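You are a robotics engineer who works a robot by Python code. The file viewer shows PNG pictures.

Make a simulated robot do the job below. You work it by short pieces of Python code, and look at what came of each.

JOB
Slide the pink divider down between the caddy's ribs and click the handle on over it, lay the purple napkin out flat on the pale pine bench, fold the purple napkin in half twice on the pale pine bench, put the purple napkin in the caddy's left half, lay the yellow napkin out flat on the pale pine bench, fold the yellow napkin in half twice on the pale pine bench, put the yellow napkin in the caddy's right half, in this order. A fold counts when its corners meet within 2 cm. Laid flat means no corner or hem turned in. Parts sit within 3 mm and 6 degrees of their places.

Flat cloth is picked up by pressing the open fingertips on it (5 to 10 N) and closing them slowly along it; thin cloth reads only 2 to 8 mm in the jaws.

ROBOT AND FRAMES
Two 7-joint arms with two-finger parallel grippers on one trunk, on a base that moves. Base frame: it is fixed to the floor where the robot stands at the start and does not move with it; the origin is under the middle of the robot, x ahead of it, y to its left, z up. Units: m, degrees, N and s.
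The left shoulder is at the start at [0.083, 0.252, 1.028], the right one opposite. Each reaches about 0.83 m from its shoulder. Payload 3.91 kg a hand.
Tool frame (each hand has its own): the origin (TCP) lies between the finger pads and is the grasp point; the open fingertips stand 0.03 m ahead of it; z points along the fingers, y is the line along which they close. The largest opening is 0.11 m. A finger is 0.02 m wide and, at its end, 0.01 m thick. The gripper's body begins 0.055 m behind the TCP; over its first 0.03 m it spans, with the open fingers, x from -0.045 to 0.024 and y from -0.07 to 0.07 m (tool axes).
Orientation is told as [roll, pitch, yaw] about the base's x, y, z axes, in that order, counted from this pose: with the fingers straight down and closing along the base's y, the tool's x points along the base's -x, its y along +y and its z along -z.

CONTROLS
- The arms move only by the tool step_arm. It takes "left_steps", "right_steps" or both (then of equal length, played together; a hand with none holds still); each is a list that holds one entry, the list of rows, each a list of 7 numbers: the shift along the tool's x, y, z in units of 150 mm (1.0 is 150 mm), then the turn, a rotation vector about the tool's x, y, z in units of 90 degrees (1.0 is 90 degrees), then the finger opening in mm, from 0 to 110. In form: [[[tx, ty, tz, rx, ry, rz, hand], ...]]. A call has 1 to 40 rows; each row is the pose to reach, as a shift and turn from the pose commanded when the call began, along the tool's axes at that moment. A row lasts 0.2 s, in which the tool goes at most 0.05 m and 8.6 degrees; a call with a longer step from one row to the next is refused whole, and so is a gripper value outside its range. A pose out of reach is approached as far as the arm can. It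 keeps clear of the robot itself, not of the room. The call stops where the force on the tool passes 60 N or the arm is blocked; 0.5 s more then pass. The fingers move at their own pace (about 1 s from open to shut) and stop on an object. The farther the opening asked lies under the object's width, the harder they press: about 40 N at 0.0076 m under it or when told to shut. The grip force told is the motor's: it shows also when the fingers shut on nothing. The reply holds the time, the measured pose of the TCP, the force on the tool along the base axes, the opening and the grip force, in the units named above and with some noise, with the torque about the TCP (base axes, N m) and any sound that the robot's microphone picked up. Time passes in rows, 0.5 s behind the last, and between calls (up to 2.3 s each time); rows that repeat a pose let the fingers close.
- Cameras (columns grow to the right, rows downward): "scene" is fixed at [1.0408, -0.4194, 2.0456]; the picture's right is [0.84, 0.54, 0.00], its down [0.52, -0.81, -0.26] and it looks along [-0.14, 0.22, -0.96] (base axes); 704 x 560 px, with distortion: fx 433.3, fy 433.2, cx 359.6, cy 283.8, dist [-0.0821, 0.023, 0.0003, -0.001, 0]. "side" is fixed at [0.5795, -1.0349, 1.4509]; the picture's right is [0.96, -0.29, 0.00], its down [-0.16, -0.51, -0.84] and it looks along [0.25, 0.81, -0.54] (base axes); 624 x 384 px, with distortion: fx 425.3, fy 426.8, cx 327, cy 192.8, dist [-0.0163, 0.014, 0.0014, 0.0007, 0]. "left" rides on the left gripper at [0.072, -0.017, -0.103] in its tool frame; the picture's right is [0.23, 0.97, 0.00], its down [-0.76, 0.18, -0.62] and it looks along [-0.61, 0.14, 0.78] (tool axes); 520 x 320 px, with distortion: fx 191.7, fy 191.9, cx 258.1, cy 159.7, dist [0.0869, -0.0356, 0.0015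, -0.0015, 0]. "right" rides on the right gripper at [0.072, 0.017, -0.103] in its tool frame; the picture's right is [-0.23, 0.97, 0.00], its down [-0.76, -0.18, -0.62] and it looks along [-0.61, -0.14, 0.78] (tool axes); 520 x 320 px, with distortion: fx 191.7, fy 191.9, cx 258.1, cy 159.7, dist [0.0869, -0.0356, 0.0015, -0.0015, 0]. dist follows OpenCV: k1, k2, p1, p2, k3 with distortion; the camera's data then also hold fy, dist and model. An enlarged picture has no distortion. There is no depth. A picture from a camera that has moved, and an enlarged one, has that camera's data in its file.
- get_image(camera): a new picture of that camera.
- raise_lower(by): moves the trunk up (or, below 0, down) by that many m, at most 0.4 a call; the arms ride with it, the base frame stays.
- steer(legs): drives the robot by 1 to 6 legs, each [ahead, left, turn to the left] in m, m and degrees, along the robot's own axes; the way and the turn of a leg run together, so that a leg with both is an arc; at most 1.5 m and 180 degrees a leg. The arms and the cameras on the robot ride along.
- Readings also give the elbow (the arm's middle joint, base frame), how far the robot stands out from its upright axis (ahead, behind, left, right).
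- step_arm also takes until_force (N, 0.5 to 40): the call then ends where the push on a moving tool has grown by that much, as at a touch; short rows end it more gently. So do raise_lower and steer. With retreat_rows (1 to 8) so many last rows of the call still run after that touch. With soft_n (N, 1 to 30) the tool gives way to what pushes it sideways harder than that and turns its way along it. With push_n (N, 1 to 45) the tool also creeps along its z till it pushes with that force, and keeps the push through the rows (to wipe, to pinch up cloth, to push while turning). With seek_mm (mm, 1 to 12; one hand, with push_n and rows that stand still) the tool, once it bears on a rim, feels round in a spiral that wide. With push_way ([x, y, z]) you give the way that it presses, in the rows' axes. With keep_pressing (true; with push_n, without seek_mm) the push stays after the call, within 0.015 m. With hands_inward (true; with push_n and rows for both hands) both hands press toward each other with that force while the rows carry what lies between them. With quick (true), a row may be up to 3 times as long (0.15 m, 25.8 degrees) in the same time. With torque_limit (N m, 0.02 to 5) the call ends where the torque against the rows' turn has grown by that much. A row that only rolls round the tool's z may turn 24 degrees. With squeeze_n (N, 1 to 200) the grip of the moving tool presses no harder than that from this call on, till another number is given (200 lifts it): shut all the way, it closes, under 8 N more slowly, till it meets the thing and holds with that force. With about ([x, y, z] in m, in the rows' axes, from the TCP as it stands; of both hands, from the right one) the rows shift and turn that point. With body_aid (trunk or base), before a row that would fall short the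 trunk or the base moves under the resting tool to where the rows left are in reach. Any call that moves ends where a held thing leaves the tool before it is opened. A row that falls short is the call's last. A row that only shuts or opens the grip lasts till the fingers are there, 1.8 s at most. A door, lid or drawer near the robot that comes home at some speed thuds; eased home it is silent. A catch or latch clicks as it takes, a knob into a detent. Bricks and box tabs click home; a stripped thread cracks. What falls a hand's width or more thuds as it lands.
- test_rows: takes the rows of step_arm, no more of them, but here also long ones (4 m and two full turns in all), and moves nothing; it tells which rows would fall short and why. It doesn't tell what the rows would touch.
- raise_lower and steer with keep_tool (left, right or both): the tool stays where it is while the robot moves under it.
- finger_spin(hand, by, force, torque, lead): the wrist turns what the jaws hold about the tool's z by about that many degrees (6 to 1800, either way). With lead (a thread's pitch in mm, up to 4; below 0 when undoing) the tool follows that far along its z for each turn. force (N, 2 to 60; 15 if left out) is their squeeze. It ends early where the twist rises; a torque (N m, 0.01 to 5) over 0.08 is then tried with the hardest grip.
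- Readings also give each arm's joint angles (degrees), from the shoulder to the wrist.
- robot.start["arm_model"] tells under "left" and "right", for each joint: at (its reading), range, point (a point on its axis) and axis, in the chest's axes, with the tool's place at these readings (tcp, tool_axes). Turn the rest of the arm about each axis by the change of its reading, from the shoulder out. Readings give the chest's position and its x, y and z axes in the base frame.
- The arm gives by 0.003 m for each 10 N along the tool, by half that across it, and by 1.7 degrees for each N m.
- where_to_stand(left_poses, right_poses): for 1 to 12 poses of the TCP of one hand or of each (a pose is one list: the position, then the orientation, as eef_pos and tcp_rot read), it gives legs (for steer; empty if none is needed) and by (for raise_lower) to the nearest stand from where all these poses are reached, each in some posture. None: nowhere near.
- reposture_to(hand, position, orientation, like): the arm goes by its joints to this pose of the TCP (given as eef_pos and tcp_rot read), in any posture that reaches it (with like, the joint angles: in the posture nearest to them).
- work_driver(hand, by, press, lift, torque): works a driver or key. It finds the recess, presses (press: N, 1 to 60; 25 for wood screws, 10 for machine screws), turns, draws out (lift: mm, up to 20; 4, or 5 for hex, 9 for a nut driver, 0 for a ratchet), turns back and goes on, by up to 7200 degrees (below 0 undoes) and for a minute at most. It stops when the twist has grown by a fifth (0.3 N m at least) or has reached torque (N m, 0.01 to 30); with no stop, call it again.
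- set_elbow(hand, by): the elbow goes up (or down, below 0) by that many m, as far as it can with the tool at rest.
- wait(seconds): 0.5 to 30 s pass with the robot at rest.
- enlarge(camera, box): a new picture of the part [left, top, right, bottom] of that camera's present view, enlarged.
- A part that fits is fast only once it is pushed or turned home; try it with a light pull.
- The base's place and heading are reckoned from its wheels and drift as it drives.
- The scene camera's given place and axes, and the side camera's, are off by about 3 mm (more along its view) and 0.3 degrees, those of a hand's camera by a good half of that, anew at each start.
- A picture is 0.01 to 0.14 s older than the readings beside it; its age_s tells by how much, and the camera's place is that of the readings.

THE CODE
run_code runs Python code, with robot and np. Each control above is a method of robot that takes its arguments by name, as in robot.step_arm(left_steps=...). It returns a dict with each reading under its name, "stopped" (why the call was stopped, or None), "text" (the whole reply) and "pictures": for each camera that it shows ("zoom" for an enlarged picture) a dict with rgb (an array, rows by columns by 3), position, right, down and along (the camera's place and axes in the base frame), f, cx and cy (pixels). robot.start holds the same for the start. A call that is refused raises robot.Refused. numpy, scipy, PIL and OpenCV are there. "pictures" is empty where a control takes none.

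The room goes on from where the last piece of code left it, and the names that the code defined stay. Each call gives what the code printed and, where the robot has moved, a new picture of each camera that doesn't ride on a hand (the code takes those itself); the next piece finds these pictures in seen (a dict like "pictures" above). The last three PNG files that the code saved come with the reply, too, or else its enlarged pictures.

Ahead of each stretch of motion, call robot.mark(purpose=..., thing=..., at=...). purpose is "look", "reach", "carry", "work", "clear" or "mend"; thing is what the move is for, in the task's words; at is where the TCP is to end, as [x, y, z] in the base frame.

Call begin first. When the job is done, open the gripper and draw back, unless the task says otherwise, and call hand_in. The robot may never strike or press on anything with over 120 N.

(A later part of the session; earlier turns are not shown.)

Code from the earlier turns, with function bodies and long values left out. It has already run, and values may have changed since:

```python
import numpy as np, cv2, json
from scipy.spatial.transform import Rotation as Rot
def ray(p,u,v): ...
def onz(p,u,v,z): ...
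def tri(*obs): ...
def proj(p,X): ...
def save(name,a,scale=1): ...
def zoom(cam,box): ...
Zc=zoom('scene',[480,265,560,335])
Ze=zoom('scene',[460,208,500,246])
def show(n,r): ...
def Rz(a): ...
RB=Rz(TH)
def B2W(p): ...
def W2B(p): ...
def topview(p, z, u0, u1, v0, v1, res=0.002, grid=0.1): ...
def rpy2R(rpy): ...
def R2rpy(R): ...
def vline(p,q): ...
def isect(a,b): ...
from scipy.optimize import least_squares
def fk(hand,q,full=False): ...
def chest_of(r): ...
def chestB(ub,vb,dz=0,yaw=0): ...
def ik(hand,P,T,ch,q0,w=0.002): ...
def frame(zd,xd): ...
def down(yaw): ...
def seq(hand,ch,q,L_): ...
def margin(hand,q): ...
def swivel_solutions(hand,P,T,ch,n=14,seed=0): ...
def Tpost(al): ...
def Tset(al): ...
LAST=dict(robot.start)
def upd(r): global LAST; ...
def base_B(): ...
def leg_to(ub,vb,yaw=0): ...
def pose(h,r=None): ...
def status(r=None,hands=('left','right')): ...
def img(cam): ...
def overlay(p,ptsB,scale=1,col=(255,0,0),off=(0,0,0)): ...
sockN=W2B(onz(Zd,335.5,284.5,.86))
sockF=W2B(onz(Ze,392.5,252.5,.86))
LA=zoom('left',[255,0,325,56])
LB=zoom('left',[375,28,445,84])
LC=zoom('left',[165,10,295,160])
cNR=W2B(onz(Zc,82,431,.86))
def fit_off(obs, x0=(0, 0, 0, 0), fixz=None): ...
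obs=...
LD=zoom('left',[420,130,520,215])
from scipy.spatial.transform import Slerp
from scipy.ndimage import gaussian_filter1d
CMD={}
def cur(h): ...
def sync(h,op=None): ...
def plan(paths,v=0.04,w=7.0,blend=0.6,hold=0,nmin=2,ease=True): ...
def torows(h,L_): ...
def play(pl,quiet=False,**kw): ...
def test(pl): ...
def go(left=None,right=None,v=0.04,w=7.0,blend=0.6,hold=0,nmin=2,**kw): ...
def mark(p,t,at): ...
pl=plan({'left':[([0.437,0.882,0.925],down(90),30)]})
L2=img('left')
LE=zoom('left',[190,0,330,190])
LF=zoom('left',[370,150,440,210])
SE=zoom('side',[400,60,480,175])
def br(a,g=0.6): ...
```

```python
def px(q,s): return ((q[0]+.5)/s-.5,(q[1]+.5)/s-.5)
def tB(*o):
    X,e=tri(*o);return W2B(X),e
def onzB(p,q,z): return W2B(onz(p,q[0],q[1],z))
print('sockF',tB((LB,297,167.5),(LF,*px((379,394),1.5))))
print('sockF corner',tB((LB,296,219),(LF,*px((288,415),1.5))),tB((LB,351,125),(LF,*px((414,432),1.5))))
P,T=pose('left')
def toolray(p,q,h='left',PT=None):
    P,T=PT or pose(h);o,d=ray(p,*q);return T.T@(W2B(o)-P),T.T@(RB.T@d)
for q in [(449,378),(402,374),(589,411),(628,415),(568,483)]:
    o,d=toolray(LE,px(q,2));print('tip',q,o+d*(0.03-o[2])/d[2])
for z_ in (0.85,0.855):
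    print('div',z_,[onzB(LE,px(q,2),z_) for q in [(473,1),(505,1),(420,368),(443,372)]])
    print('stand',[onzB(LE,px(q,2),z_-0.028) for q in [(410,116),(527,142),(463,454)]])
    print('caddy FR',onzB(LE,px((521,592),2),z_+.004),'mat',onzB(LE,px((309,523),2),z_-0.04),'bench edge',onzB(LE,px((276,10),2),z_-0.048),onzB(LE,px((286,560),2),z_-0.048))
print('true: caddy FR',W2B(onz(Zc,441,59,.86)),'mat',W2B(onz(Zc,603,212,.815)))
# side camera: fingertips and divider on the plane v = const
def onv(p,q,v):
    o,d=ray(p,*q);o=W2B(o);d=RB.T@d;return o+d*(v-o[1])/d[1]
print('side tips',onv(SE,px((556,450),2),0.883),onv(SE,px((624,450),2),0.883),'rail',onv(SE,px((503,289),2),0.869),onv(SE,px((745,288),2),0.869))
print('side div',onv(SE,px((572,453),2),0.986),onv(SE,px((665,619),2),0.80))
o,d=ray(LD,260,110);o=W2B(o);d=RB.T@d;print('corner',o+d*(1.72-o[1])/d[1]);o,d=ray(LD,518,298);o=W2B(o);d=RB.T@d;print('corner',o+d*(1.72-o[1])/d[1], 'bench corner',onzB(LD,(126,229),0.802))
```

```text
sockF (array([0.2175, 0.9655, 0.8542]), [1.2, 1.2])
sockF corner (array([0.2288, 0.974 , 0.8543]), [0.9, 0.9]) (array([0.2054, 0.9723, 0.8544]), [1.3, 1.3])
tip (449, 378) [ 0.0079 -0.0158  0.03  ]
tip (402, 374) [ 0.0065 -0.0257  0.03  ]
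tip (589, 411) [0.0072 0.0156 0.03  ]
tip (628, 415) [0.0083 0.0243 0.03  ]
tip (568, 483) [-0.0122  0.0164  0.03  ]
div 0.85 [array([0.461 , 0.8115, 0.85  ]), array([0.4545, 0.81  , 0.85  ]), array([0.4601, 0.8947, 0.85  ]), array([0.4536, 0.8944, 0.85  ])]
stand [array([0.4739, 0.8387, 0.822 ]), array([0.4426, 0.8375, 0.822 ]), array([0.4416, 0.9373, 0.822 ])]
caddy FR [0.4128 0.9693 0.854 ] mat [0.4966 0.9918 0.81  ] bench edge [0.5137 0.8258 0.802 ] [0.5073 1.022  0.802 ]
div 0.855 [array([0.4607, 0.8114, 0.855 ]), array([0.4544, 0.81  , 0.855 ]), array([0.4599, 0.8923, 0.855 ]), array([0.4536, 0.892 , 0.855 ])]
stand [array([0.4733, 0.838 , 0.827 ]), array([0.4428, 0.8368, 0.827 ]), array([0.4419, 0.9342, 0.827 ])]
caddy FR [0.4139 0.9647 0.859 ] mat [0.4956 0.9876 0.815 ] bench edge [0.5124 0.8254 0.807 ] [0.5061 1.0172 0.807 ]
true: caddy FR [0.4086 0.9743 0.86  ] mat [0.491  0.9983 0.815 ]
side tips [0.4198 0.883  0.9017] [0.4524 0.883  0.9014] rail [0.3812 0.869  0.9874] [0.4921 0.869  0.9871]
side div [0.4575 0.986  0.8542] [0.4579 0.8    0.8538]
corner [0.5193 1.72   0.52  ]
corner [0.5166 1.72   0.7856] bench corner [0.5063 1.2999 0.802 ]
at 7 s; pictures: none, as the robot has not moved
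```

```python
def Ry(d): return Rot.from_euler('y',d,degrees=True).as_matrix()
def Rx(d): return Rot.from_euler('x',d,degrees=True).as_matrix()
Tg=Ry(-2)@down(90.3);print(Tg[:,2])
mark('reach','pink divider',[0.4565,0.8855,0.861])
r=go(left=[([0.456,0.8855,0.895],Tg,26),([0.4568,0.8855,0.861],Tg,26)],v=[0.025,0.015])
if abs(r['left_force'][0])<6 and abs(r['left_force'][2])<6:
    r=go(left=[(None,None,0)],nmin=1)
LG=zoom('left',[190,0,330,190]);save('a.png',br(LG['rgb']),2)
SE=zoom('side',[400,60,480,175]);save('c.png',br(SE['rgb']),1.5)
```

```text
[ 0.0349  0.     -0.9994]
left [0.4567 0.8854 0.86  ] [-1.9 -0.1 89.9] F [-1.8  0.4 -0.2] M [ 0.04  0.02 -0.03] open 0.0256 grip 0.0 q [129.  42. -95.  64. -87.  88. -68.] elb [0.15 0.97 1.05]
stopped None base [-0.195  0.522 -0.363] chest [-0.132  0.519  1.041] t 8.5
["left joints allow a turn about the tool's z of: [100.0, -240.0]"]
left [0.457  0.8855 0.86  ] [-1.9  0.  90.4] F [0.7 0.3 0.5] M [ 0.01  0.   -0.05] open 0.005 grip 39.9 q [129.  42. -95.  64. -87.  88. -68.] elb [0.15 0.97 1.05]
stopped None base [-0.195  0.522 -0.363] chest [-0.132  0.519  1.041] t 9.3
["left joints allow a turn about the tool's z of: [100.0, -240.0]"]
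at 9 s; pictures: scene, side, a.png, c.png
```

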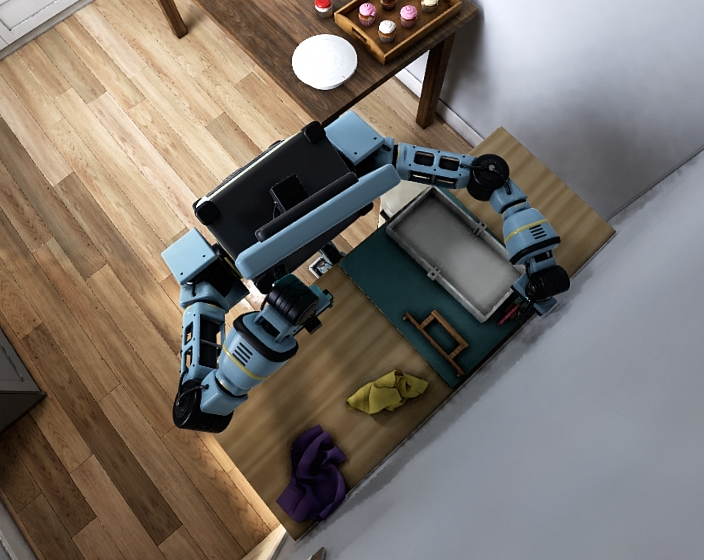

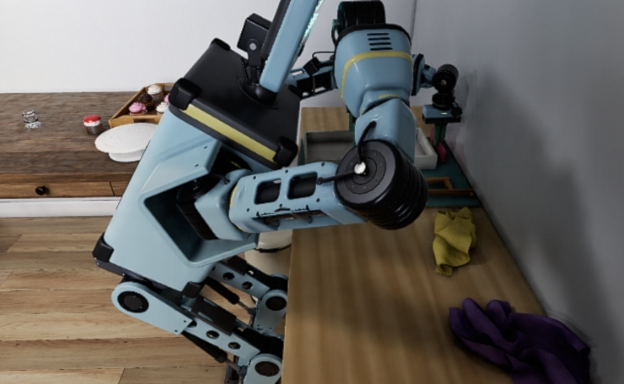

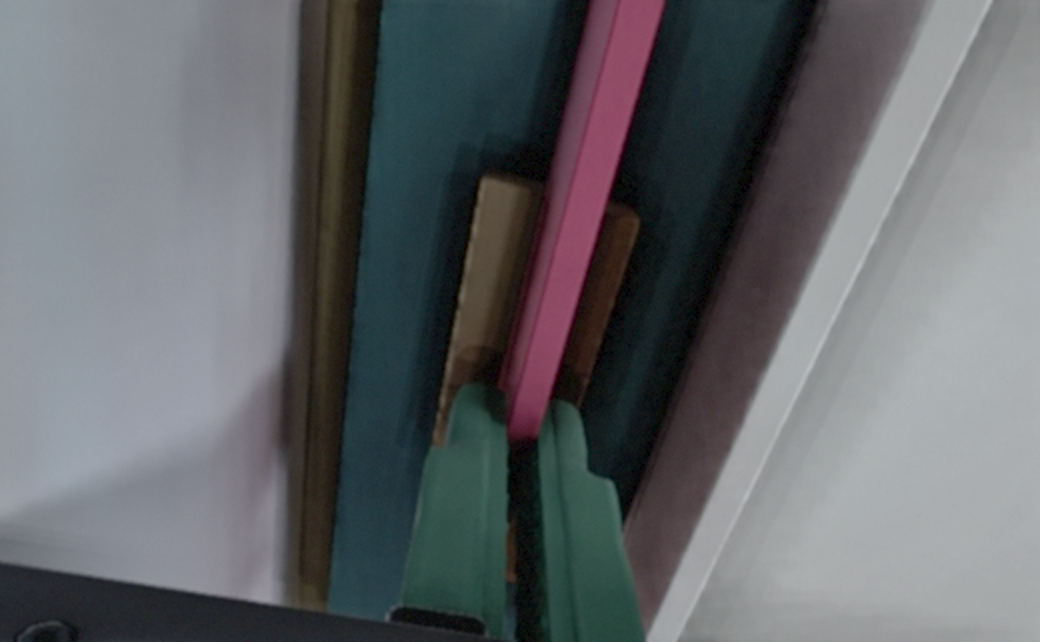

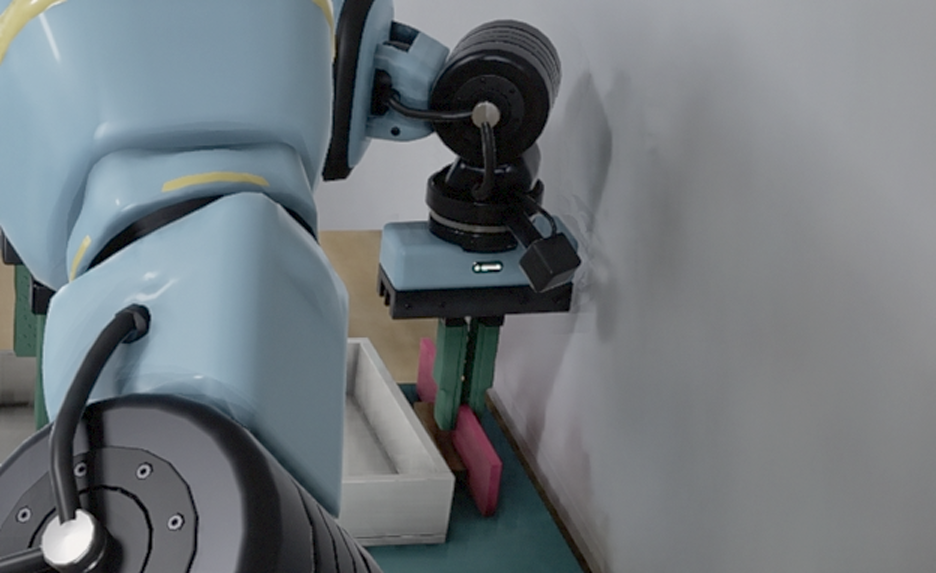

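```python
mark('carry','pink divider',[0.222,0.8565,0.866])
r=go(left=[([0.4555,0.8855,0.895],Tg,0),([0.445,0.884,0.932],Tg,0),([0.25,0.859,0.932],down(92.8),0),([0.222,0.8565,0.914],down(92.8),0)],v=[0.018,0.03,0.04,0.025],blend=0.5)
L3=img('left');save('a.png',br(L3['rgb']),2)
Zd2=zoom('scene',[410,245,465,295]);save('b.png',Zd2['rgb'])
LG=zoom('left',[190,0,330,190]);save('c.png',br(LG['rgb']),2)
```

```text
left [0.2221 0.8563 0.9127] [-0.2  0.2 92.5] F [ 0.4 -0.7 -1.1] M [-0.01  0.04  0.  ] open 0.005 grip 40.0 q [141.  73. -94. 124. -79.  97. -35.] elb [0.01 1.08 1.06]
stopped None base [-0.195  0.522 -0.363] chest [-0.13   0.52   1.037] t 12.1
["left joints allow a turn about the tool's z of: [130.0, -200.0]"]
at 12 s; pictures: scene, side, a.png, b.png, c.png
```

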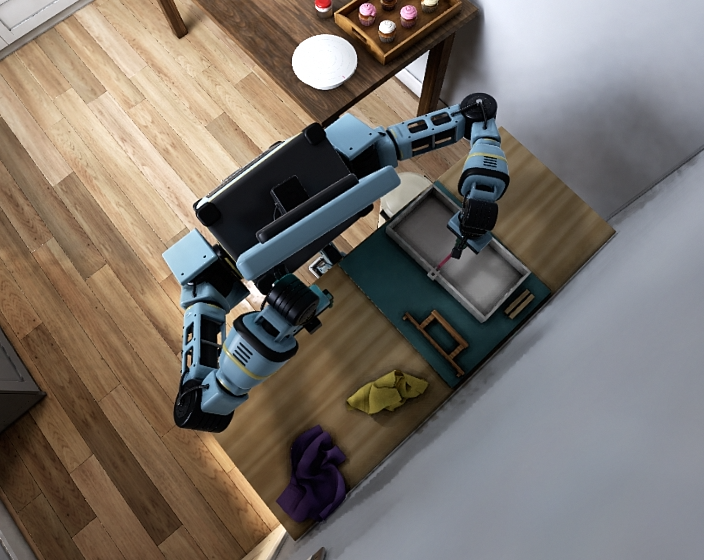

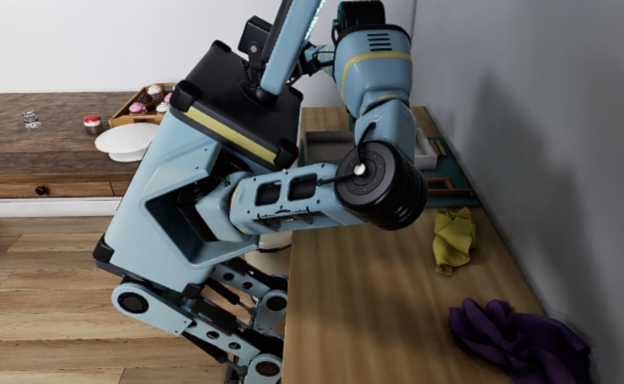

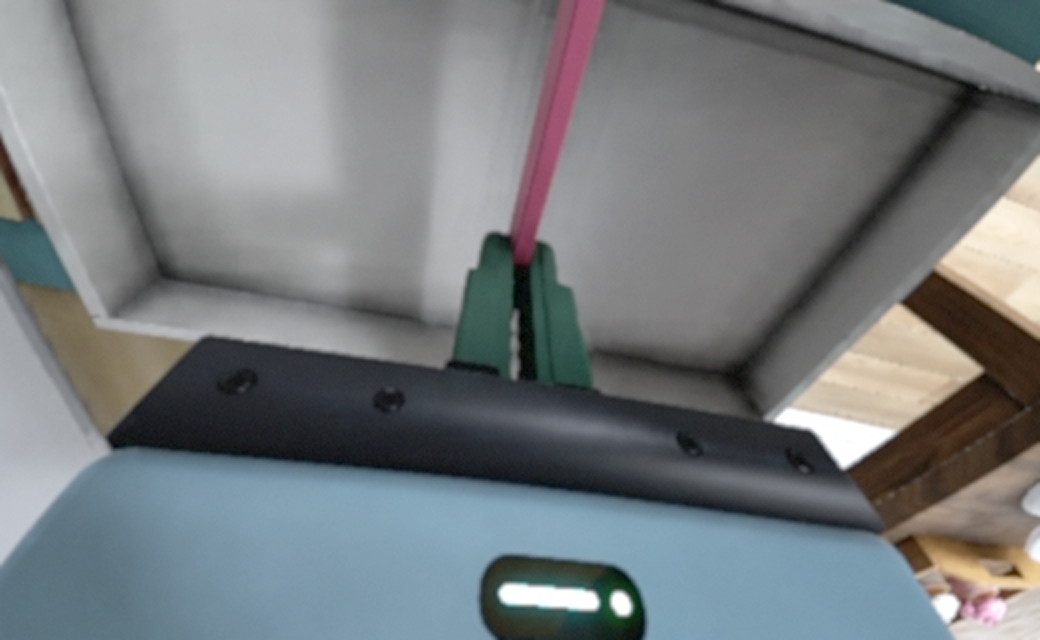

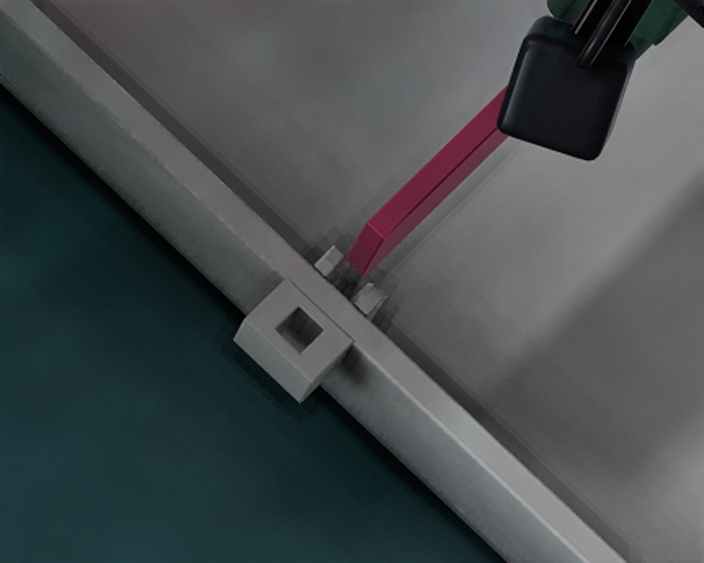

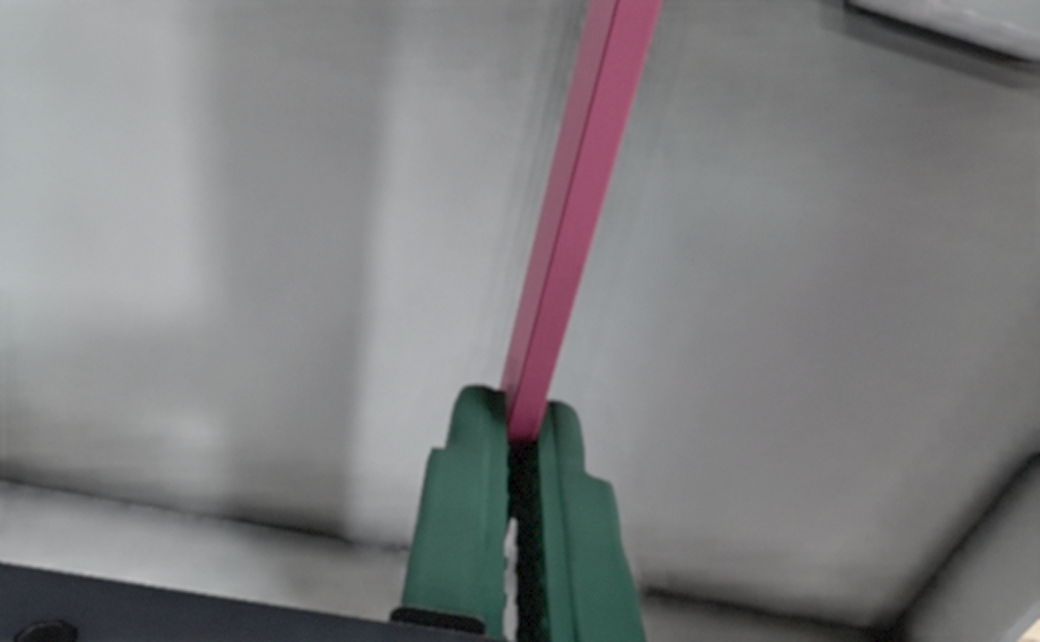

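```python
Zd3=zoom('scene',[426,258,450,280]);save('a.png',br(Zd3['rgb'],0.7),1.3)
Zc2=Zc
ax=(sockF-sockN)/np.linalg.norm(sockF-sockN);nx=np.array([ax[1],-ax[0],0]);mid=(sockF+sockN)/2
def slot(P): d=np.array(P)-mid;return np.round(np.array([d@nx,d@ax])*1000,1)
for q in [(367,222),(383,237)]: print('top',slot(onzB(Zd2,q,0.9077)))
for q in [(347,259),(365,275)]: print('bottom',slot(onzB(Zd2,q,0.872)),slot(onzB(Zd2,q,0.868)))
print('edge',slot(onzB(Zd2,(499,124),0.9077)),slot(onzB(Zd2,(506,137),0.9077)))
print('hole',slot(onzB(Zd2,(300,330),0.86)),'wall inner',slot(onzB(Zd2,(315,266),0.86)),slot(onzB(Zd2,(500,443),0.86)))
print('far wall inner',slot(onzB(Ze,(325,283),.86)),slot(onzB(Ze,(378,331),.86)))
# far wall and corners seen by the hand camera
for q in [(95,323),(765,421)]: print(onzB(L3,px(q,2),0.854))
```

```text
top [ -3.  -93.3]
top [  2.4 -93.3]
bottom [ -3.3 -91.2] [ -3.6 -89.8]
bottom [  2.8 -91. ] [  2.5 -89.6]
edge [  2.5 -51.2] [  6.  -52.5]
hole [   0.2 -109.4] wall inner [ -8.8 -94.2] [ 56. -95.]
far wall inner [-5.1 94.6] [ 9.3 94.4]
[0.412  0.9661 0.854 ]
[0.0279 0.9424 0.854 ]
at 12 s; pictures: a.png
```

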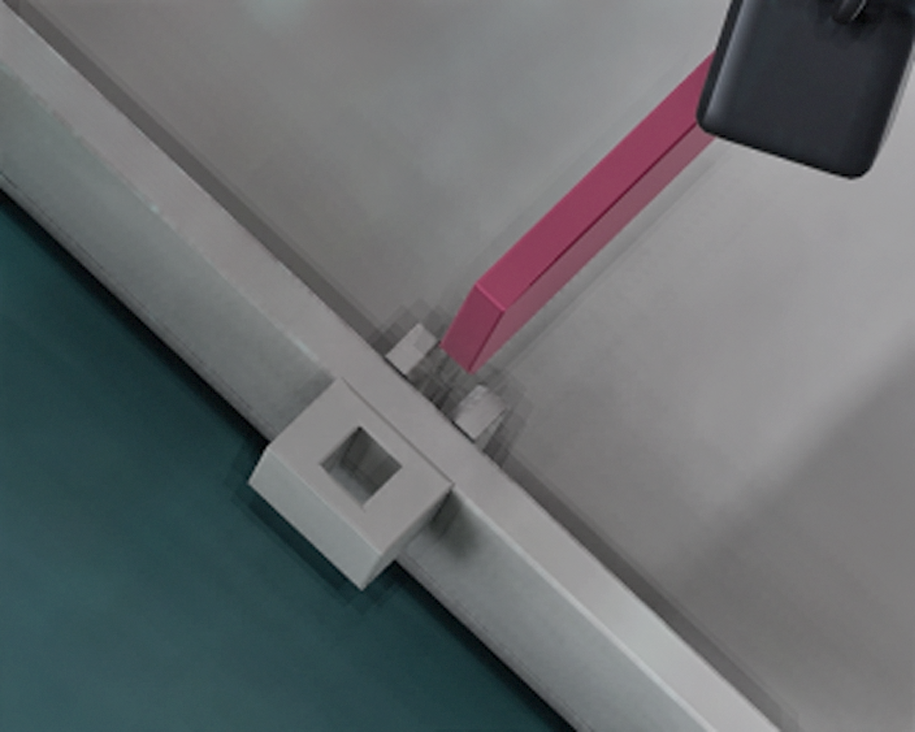

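```python
mark('carry','pink divider',[0.2223,0.8568,0.864])
r=go(left=[([0.2223,0.8569,0.905],down(92.8),0),([0.2223,0.8569,0.858],down(92.8),0)],v=0.006,blend=0,until_force=8)
Zd3=zoom('scene',[426,258,450,280]);save('a.png',br(Zd3['rgb'],0.7),1.0)
L3=img('left');save('b.png',br(L3['rgb']),2)
```

```text
left [0.2212 0.8564 0.8665] [-0.1  0.1 92.5] F [-0.1 -0.1  1.5] M [ 0.05 -0.03  0.04] open 0.005 grip 39.7 q [134.  73. -96. 126. -86.  91. -35.] elb [0.01 1.08 1.05]
stopped stopped in row 11 (left hand): the force on the tool changed by as much as was asked; the commanded pose now lies on the row's line, as far along as the tool got base [-0.195  0.522 -0.363] chest [-0.132  0.521  1.04 ] t 15.0
["left joints allow a turn about the tool's z of: [130.0, -200.0]", "stopped in row 11 (left hand): the force on the tool changed by as much as was asked; the commanded pose now lies on the row's line, as far along as the tool got"]
at 15 s; pictures: scene, side, a.png, b.png
```

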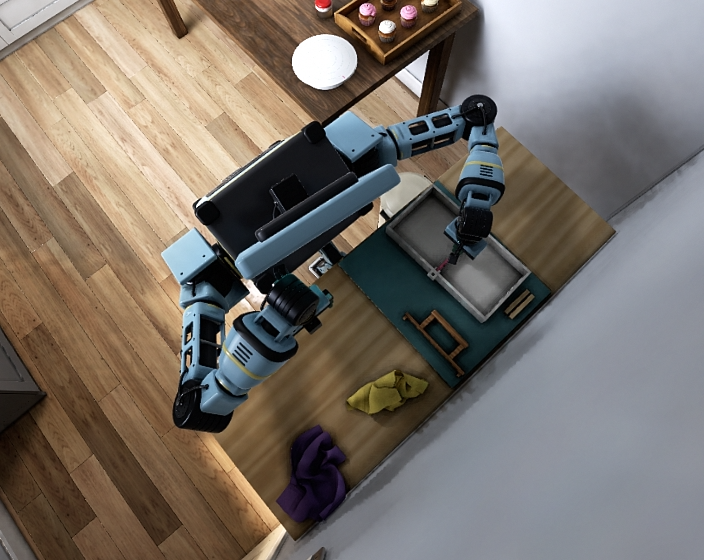

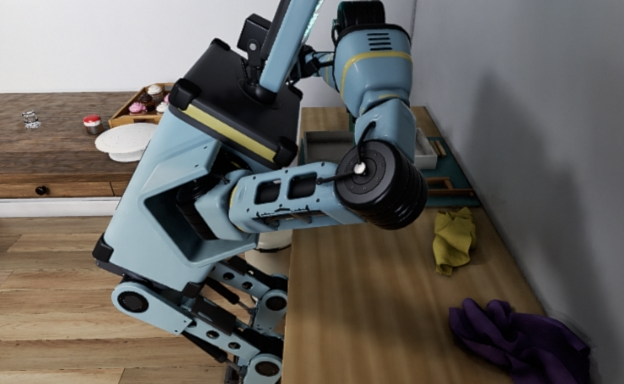

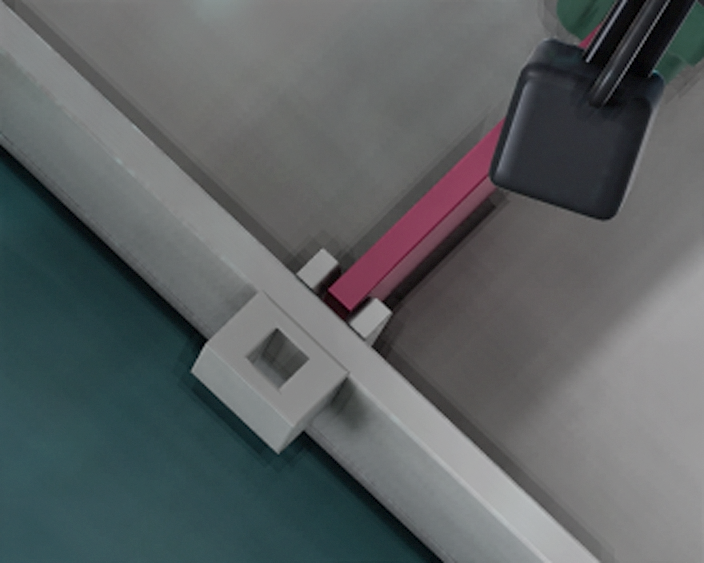

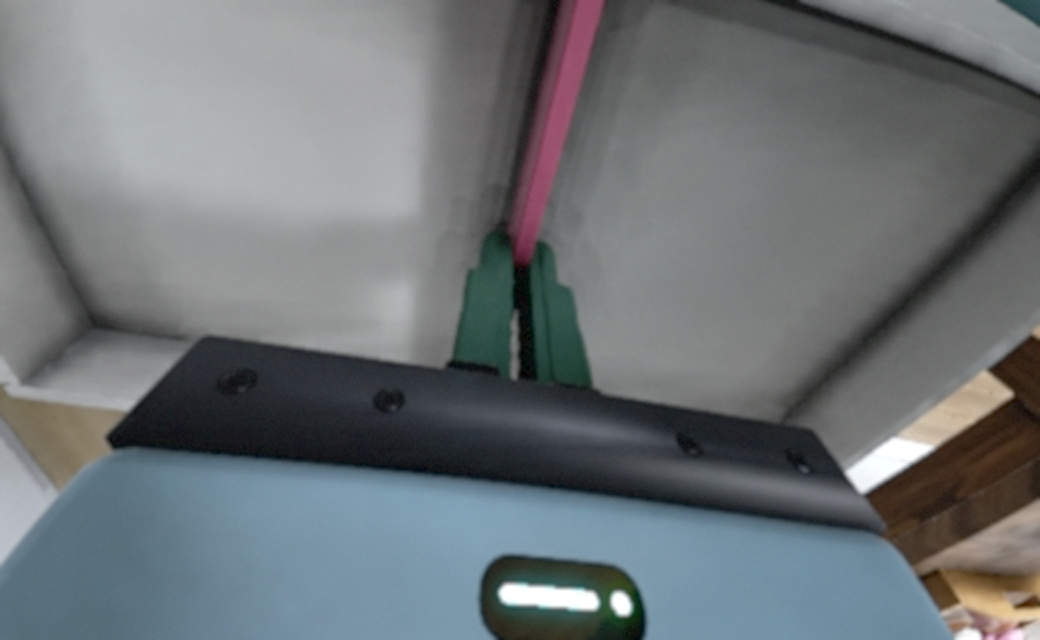

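```python
for z_ in (0.86,0.862): print(z_,slot(onzB(Zd3,(339,299),z_)))
al=np.radians(46)
Tp=Rz(np.radians(0.4))@Tpost(al);dp=Tp[:,2]
Cp=np.array([0.3135,0.641,0.8185]);Pp=Cp-0.03*dp
P0,T0,_=cur('left')
pl=plan({'left':[(P0+[0,0,0.004],T0,34),(P0+[0,0,0.055],T0,34),([0.30,0.73,0.915],Tp,34),(Pp-0.04*dp,Tp,34)]},v=[0.002,0.03,0.04,0.03],blend=0.5);test(pl)
mark('reach','handle',Pp)
r=play(pl)
L4=img('left');save('a.png',br(L4['rgb']),2)
Zc3=zoom('scene',[400,195,545,330]);save('b.png',Zc3['rgb'])
LH=zoom('left',[170,40,350,190]);save('c.png',br(LH['rgb']),2)
```

```text
0.86 [  0.2 -91.9]
0.862 [  0.4 -92.6]
15 rows: every row is in reach
left [0.315  0.6902 0.8658] [ 0.1 46.1 90.5] F [-0.8 -0.1  0.9] M [ 0.04 -0.02  0.  ] open 0.0335 grip 0.1 q [121.  58. -90. 107. -58.  55. -53.] elb [0.09 1.04 1.02]
stopped None base [-0.195  0.522 -0.363] chest [-0.131  0.52   1.038] t 18.9
["left joints allow a turn about the tool's z of: [120.0, -260.0]"]
at 19 s; pictures: scene, side, a.png, b.png, c.png
```

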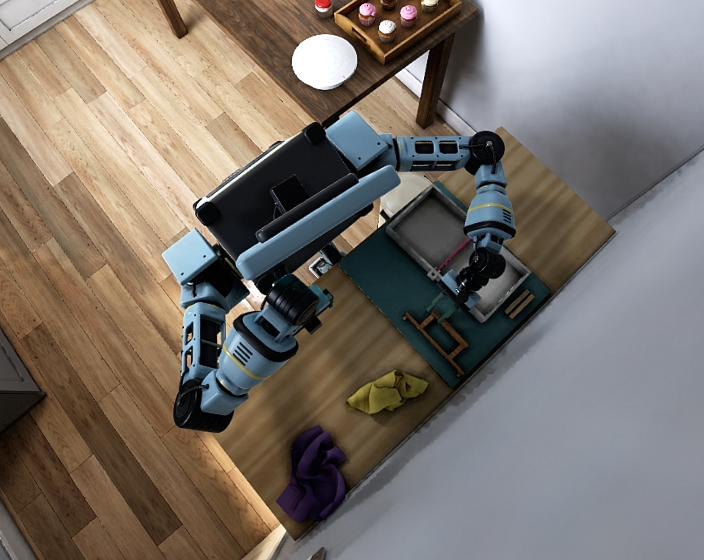

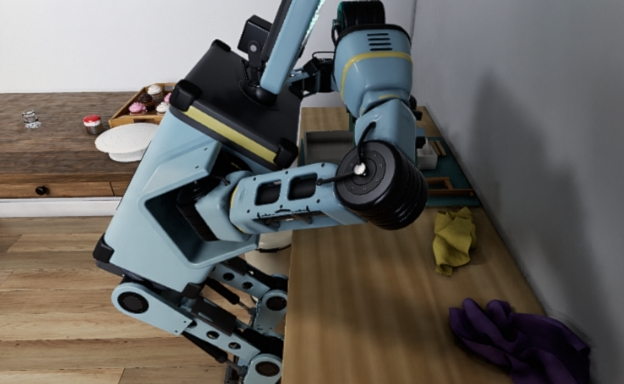

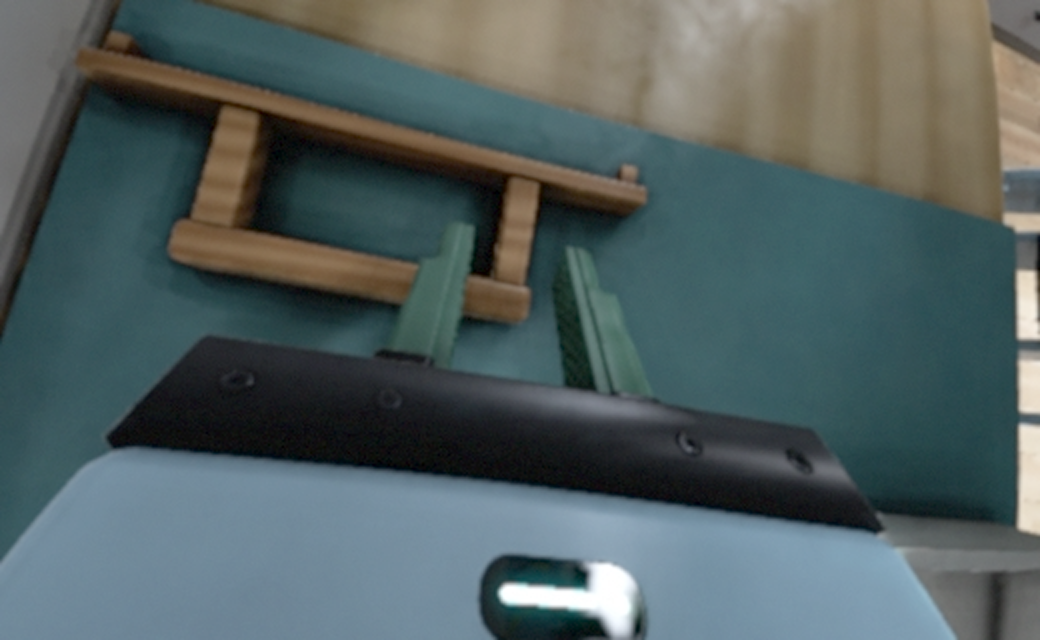

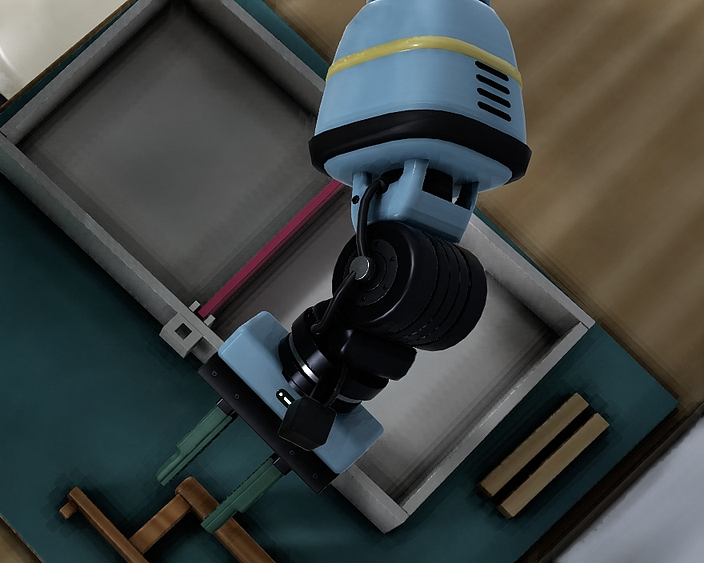

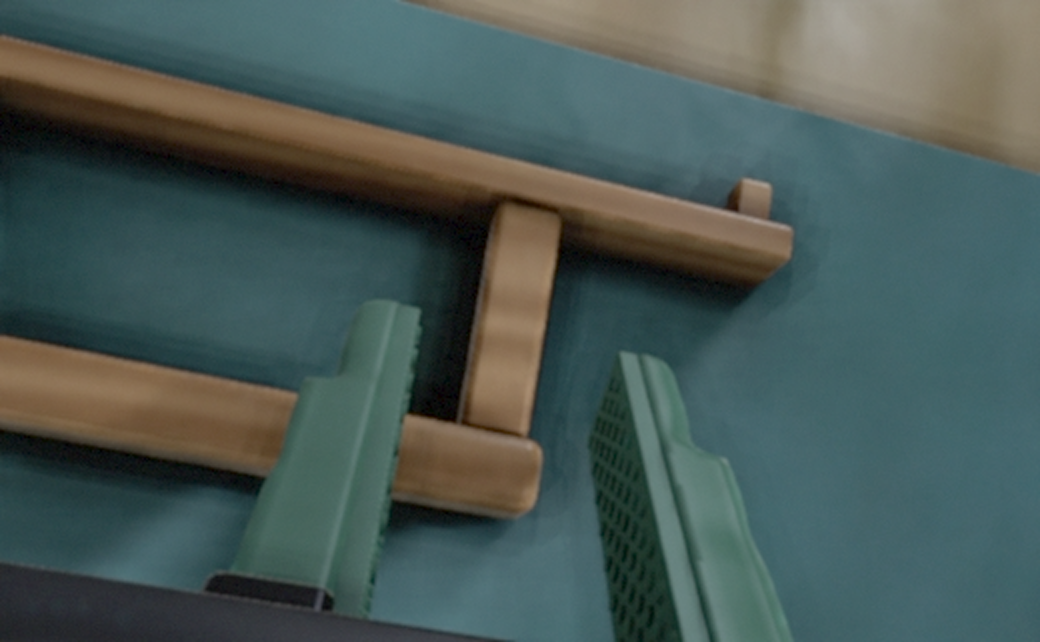

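```python
for z_ in (0.823,0.825,0.827):
    print(z_,[onzB(LH,px(q,2),z_) for q in [(503,201),(560,214),(528,437),(465,424)]])
print('bar end top',tB((LH,*px((792,228),2)),(LC,188,37)),'grip corner',tB((LH,*px((540,443),2)),(LC,248,120)))
print('bar edge',onzB(LH,px((2,36),2),.827),onzB(LH,px((790,228),2),.827),onzB(LH,px((2,336),2),.827),onzB(LH,px((530,440),2),.827))
for q in [(420,308),(621,352),(590,440)]:
    o,d=toolray(LH,px(q,2));print('tip',q,o+d*(0.03-o[2])/d[2])
```

```text
0.823 [array([0.3196, 0.6237, 0.823 ]), array([0.307 , 0.6235, 0.823 ]), array([0.3056, 0.6731, 0.823 ]), array([0.319 , 0.6732, 0.823 ])]
0.825 [array([0.3197, 0.6248, 0.825 ]), array([0.3073, 0.6246, 0.825 ]), array([0.3059, 0.6736, 0.825 ]), array([0.3191, 0.6736, 0.825 ])]
0.827 [array([0.3199, 0.6259, 0.827 ]), array([0.3076, 0.6256, 0.827 ]), array([0.3062, 0.6741, 0.827 ]), array([0.3193, 0.6741, 0.827 ])]
bar end top (array([0.2578, 0.6222, 0.8332]), [2.8, 2.8]) grip corner (array([0.3035, 0.6732, 0.8248]), [1.1, 1.1])
bar edge [0.4206 0.6176 0.827 ] [0.2565 0.6158 0.827 ] [0.4066 0.6756 0.827 ] [0.3057 0.6746 0.827 ]
tip (420, 308) [ 0.0099 -0.0169  0.03  ]
tip (621, 352) [0.0098 0.019  0.03  ]
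tip (590, 440) [-0.0094  0.019   0.03  ]
at 19 s; pictures: none, as the robot has not moved
```

```python
sync('left',34)
Pp=np.array([0.3138,0.641,0.8188])-0.03*dp
r=go(left=[(Pp,Tp,30)],v=0.008,until_force=6)
if not r['stopped']:
    r=go(left=[(None,None,0)],nmin=1)
PG,TG=pose('left')
L5=img('left');save('a.png',br(L5['rgb']),2)
Za2=zoom('scene',[395,295,485,385]);save('b.png',Za2['rgb'])
```

```text
left [0.3129 0.6633 0.8386] [ 0.1 46.1 90.5] F [ 0.2 -0.7  0. ] M [ 0.02  0.01 -0.03] open 0.0299 grip 0.0 q [118.  55. -92. 107. -61.  50. -51.] elb [0.11 1.03 1.  ]
stopped None base [-0.195  0.522 -0.363] chest [-0.13   0.52   1.038] t 21.2
["left joints allow a turn about the tool's z of: [120.0, -260.0]"]
left [0.3129 0.663  0.8388] [ 0.1 46.1 90.5] F [0.1 0.4 0.2] M [ 0.01 -0.05 -0.01] open 0.0129 grip 40.6 q [118.  55. -92. 107. -62.  50. -50.] elb [0.11 1.03 1.  ]
stopped None base [-0.195  0.522 -0.363] chest [-0.13   0.52   1.038] t 21.7
["left joints allow a turn about the tool's z of: [120.0, -260.0]"]
at 22 s; pictures: scene, side, a.png, b.png
```

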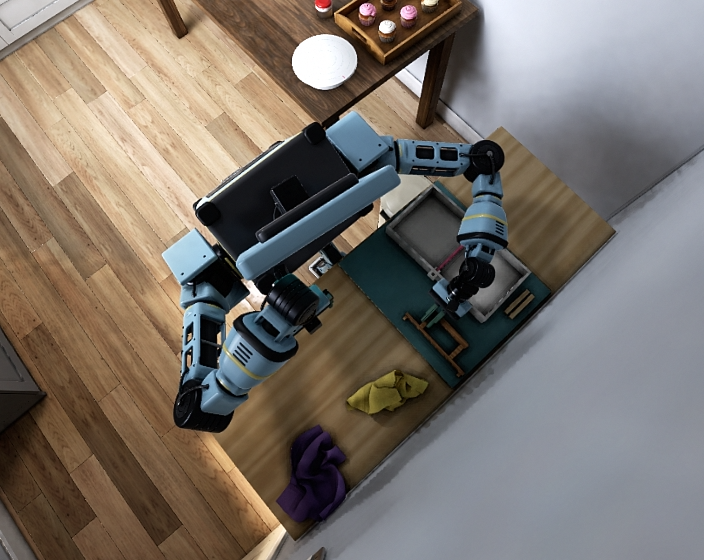

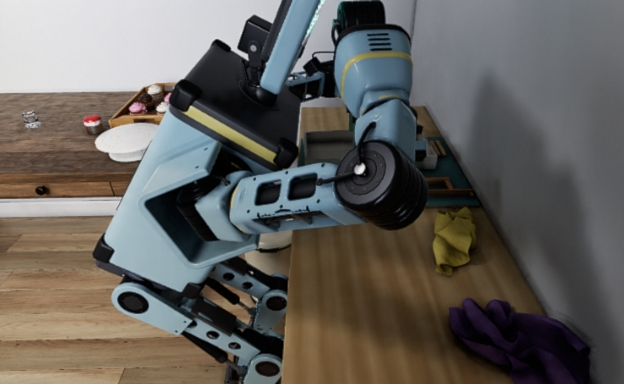

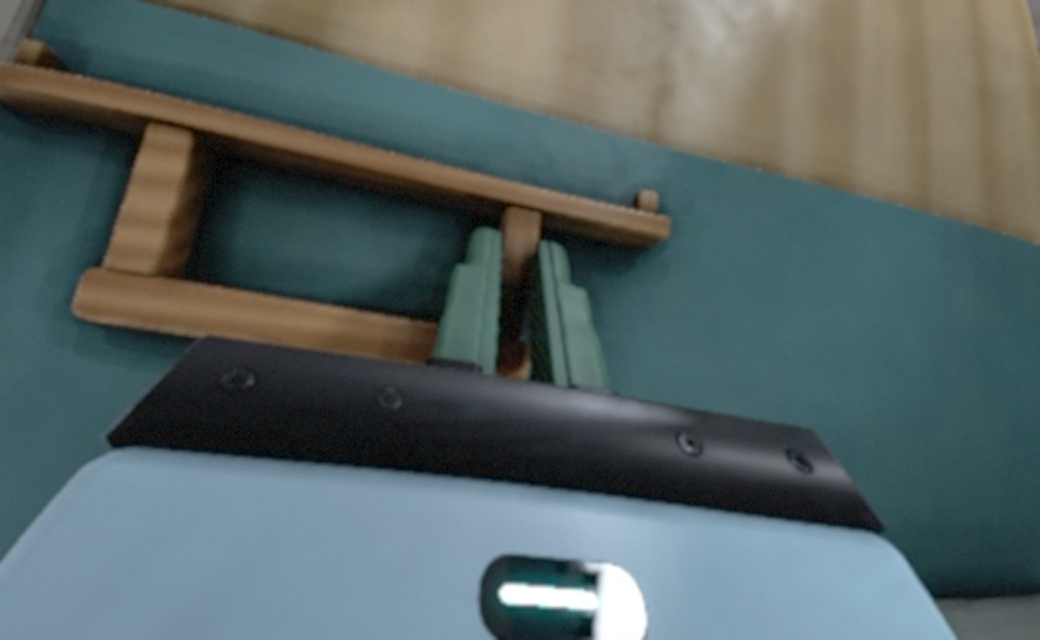

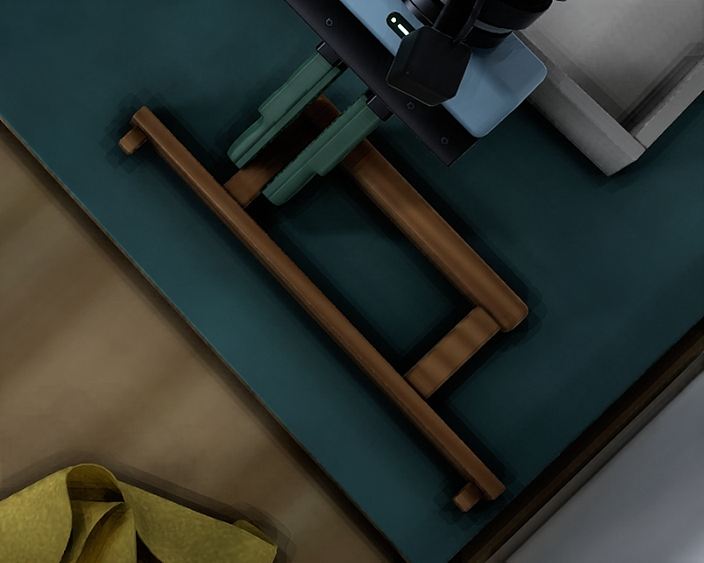

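```python
PG,TG=pose('left')
# handle frame: columns a (toward the gripped end), n, up
RH0=Rz(np.radians(0.4))@np.stack([[-1,0,0],np.cross([0,1,0],[-1,0,0]),[0,1,0]],1).astype(float)
OH0=np.array([0.3712,0.616,0.818])
Hrel=(TG.T@(OH0-PG),TG.T@RH0)
def tool_for(O,RH):
    T=RH@Hrel[1].T;return np.array(O)-T@Hrel[0],T
def handle_of(P,T): return P+T@Hrel[0],T@Hrel[1]
def RHup(yaw): 
    a=Rz(np.radians(yaw))@np.array([0,1.,0]);return np.stack([a,np.cross([0,0,1],a),[0,0,1]],1)
Ps,Ts=tool_for([0.2215,0.8565,0.854+0.012+0.012],RHup(2.7));print(Ps,R2rpy(Ts),Ts[:,2])
Hpts=np.array([[s*0.116,n*0.009,z] for s in(-1,1) for n in (-1,1) for z in (-0.012,0.008)]+[[s*0.068,0,0.072] for s in (-1,1)])
mark('carry','handle',Ps)
r=go(left=[(PG+[-0.005,0.005,0.04],TG,0),([0.30,0.74,0.96],TG,0)],v=[0.025,0.04])
r=upd(robot.steer(legs=[leg_to(-0.325,0.47)]));sync('left',0);sync('right',110);status()
Pm=(pose('left')[0]+Ps)/2+[0,0,0.04]
pl=plan({'left':[(Ps+[-0.0,0,0.03],Ts,0),(Ps,Ts,0)]},v=[0.04,0.015],blend=0.5);test(pl)
for P,T,o in pl['left'][::2]:
    O,RH=handle_of(P,T);X=O+Hpts@RH.T;print(np.round(P,3),'low',X[np.argmin(X[:,2])].round(3),'umax',X[:,0].max().round(3))
```

```text
[0.198  0.9134 0.9254] [ -0.0902 -43.8998   2.8319] [ 0.6926  0.0327 -0.7206]
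left [0.2965 0.742  0.961 ] [ 0.2 46.1 90.6] F [-0.1 -0.3 -0.3] M [ 0.02  0.03 -0.02] open 0.0128 grip 40.0 q [128.  66. -83. 107. -51.  68. -51.] elb [0.05 1.06 1.04]
stopped None base [-0.195  0.522 -0.363] chest [-0.131  0.519  1.039] t 23.6
["left joints allow a turn about the tool's z of: [120.0, -240.0]"]
left [0.166  0.693  0.9611] [ 0.1 46.  90.8] F [-0.7  0.7 -0.8] M [ 0.03  0.04 -0.03] open 0.0128 grip 40.9 q [128.  66. -83. 107. -51.  68. -51.] elb [-0.08  1.01  1.04]
right [0.0125 0.337  1.1133] [-0.1  0.  -0.3] F [-0.4 -0.1 -0.5] M [ 0.   -0.01 -0.02] open 0.11 grip 0.0 q [147.  31. -61. 115. -52. 115. -83.] elb [0.02 0.07 1.16]
stopped None base [-0.326  0.471 -0.063] chest [-0.262  0.47   1.038] t 25.2
21 rows: every row is in reach
[0.166 0.696 0.961] low [0.109 0.638 0.929] umax 0.341
[0.17  0.719 0.96 ] low [0.11  0.673 0.915] umax 0.34
[0.173 0.745 0.96 ] low [0.116 0.714 0.9  ] umax 0.335
[0.177 0.771 0.959] low [0.126 0.757 0.889] umax 0.326
[0.181 0.797 0.958] low [0.139 0.801 0.881] umax 0.312
[0.185 0.823 0.958] low [0.155 0.843 0.877] umax 0.296
[0.189 0.849 0.957] low [0.174 0.884 0.878] umax 0.279
[0.192 0.875 0.956] low [0.194 0.922 0.882] umax 0.261
[0.196 0.9   0.956] low [0.215 0.957 0.89 ] umax 0.244
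[0.198 0.913 0.94 ] low [0.225 0.973 0.881] umax 0.236
[0.198 0.913 0.925] low [0.236 0.741 0.866] umax 0.236
at 25 s; pictures: scene, side
```

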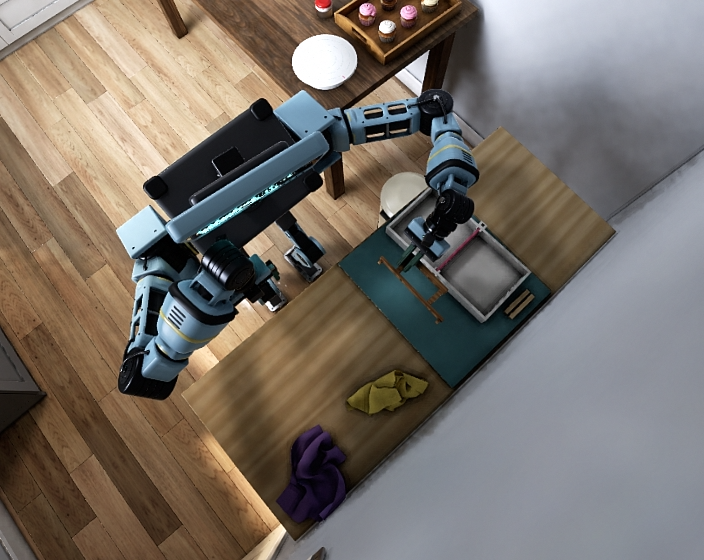

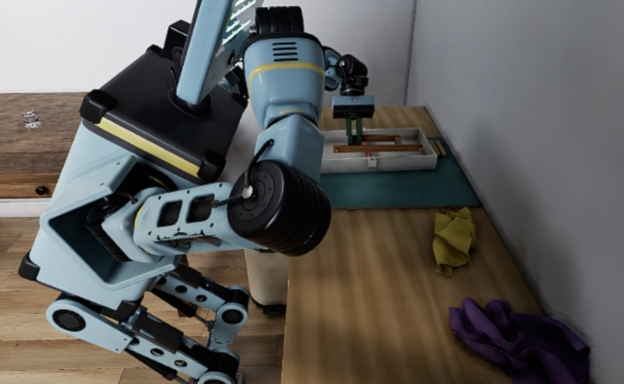

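```python
r=play(pl)
L6=img('left');save('a.png',br(L6['rgb']),2)
Zs=zoom('scene',[415,200,505,290]);save('b.png',br(Zs['rgb'],.8),1.3)
Zt=zoom('side',[335,100,405,175]);save('c.png',br(Zt['rgb'],.8),2)
```

```text
left [0.1968 0.9149 0.9235] [ -0.3 -43.9   2.8] F [-0.2  0.2 -0.7] M [0.03 0.02 0.  ] open 0.0128 grip 39.9 q [ 126.   88.  -86.  122. -115.   60. -137.] elb [-0.2   1.05  1.03]
stopped None base [-0.327  0.471 -0.063] chest [-0.262  0.47   1.038] t 29.9
["left joints allow a turn about the tool's z of: [30.0, -300.0]"]
at 30 s; pictures: scene, side, a.png, b.png, c.png
```

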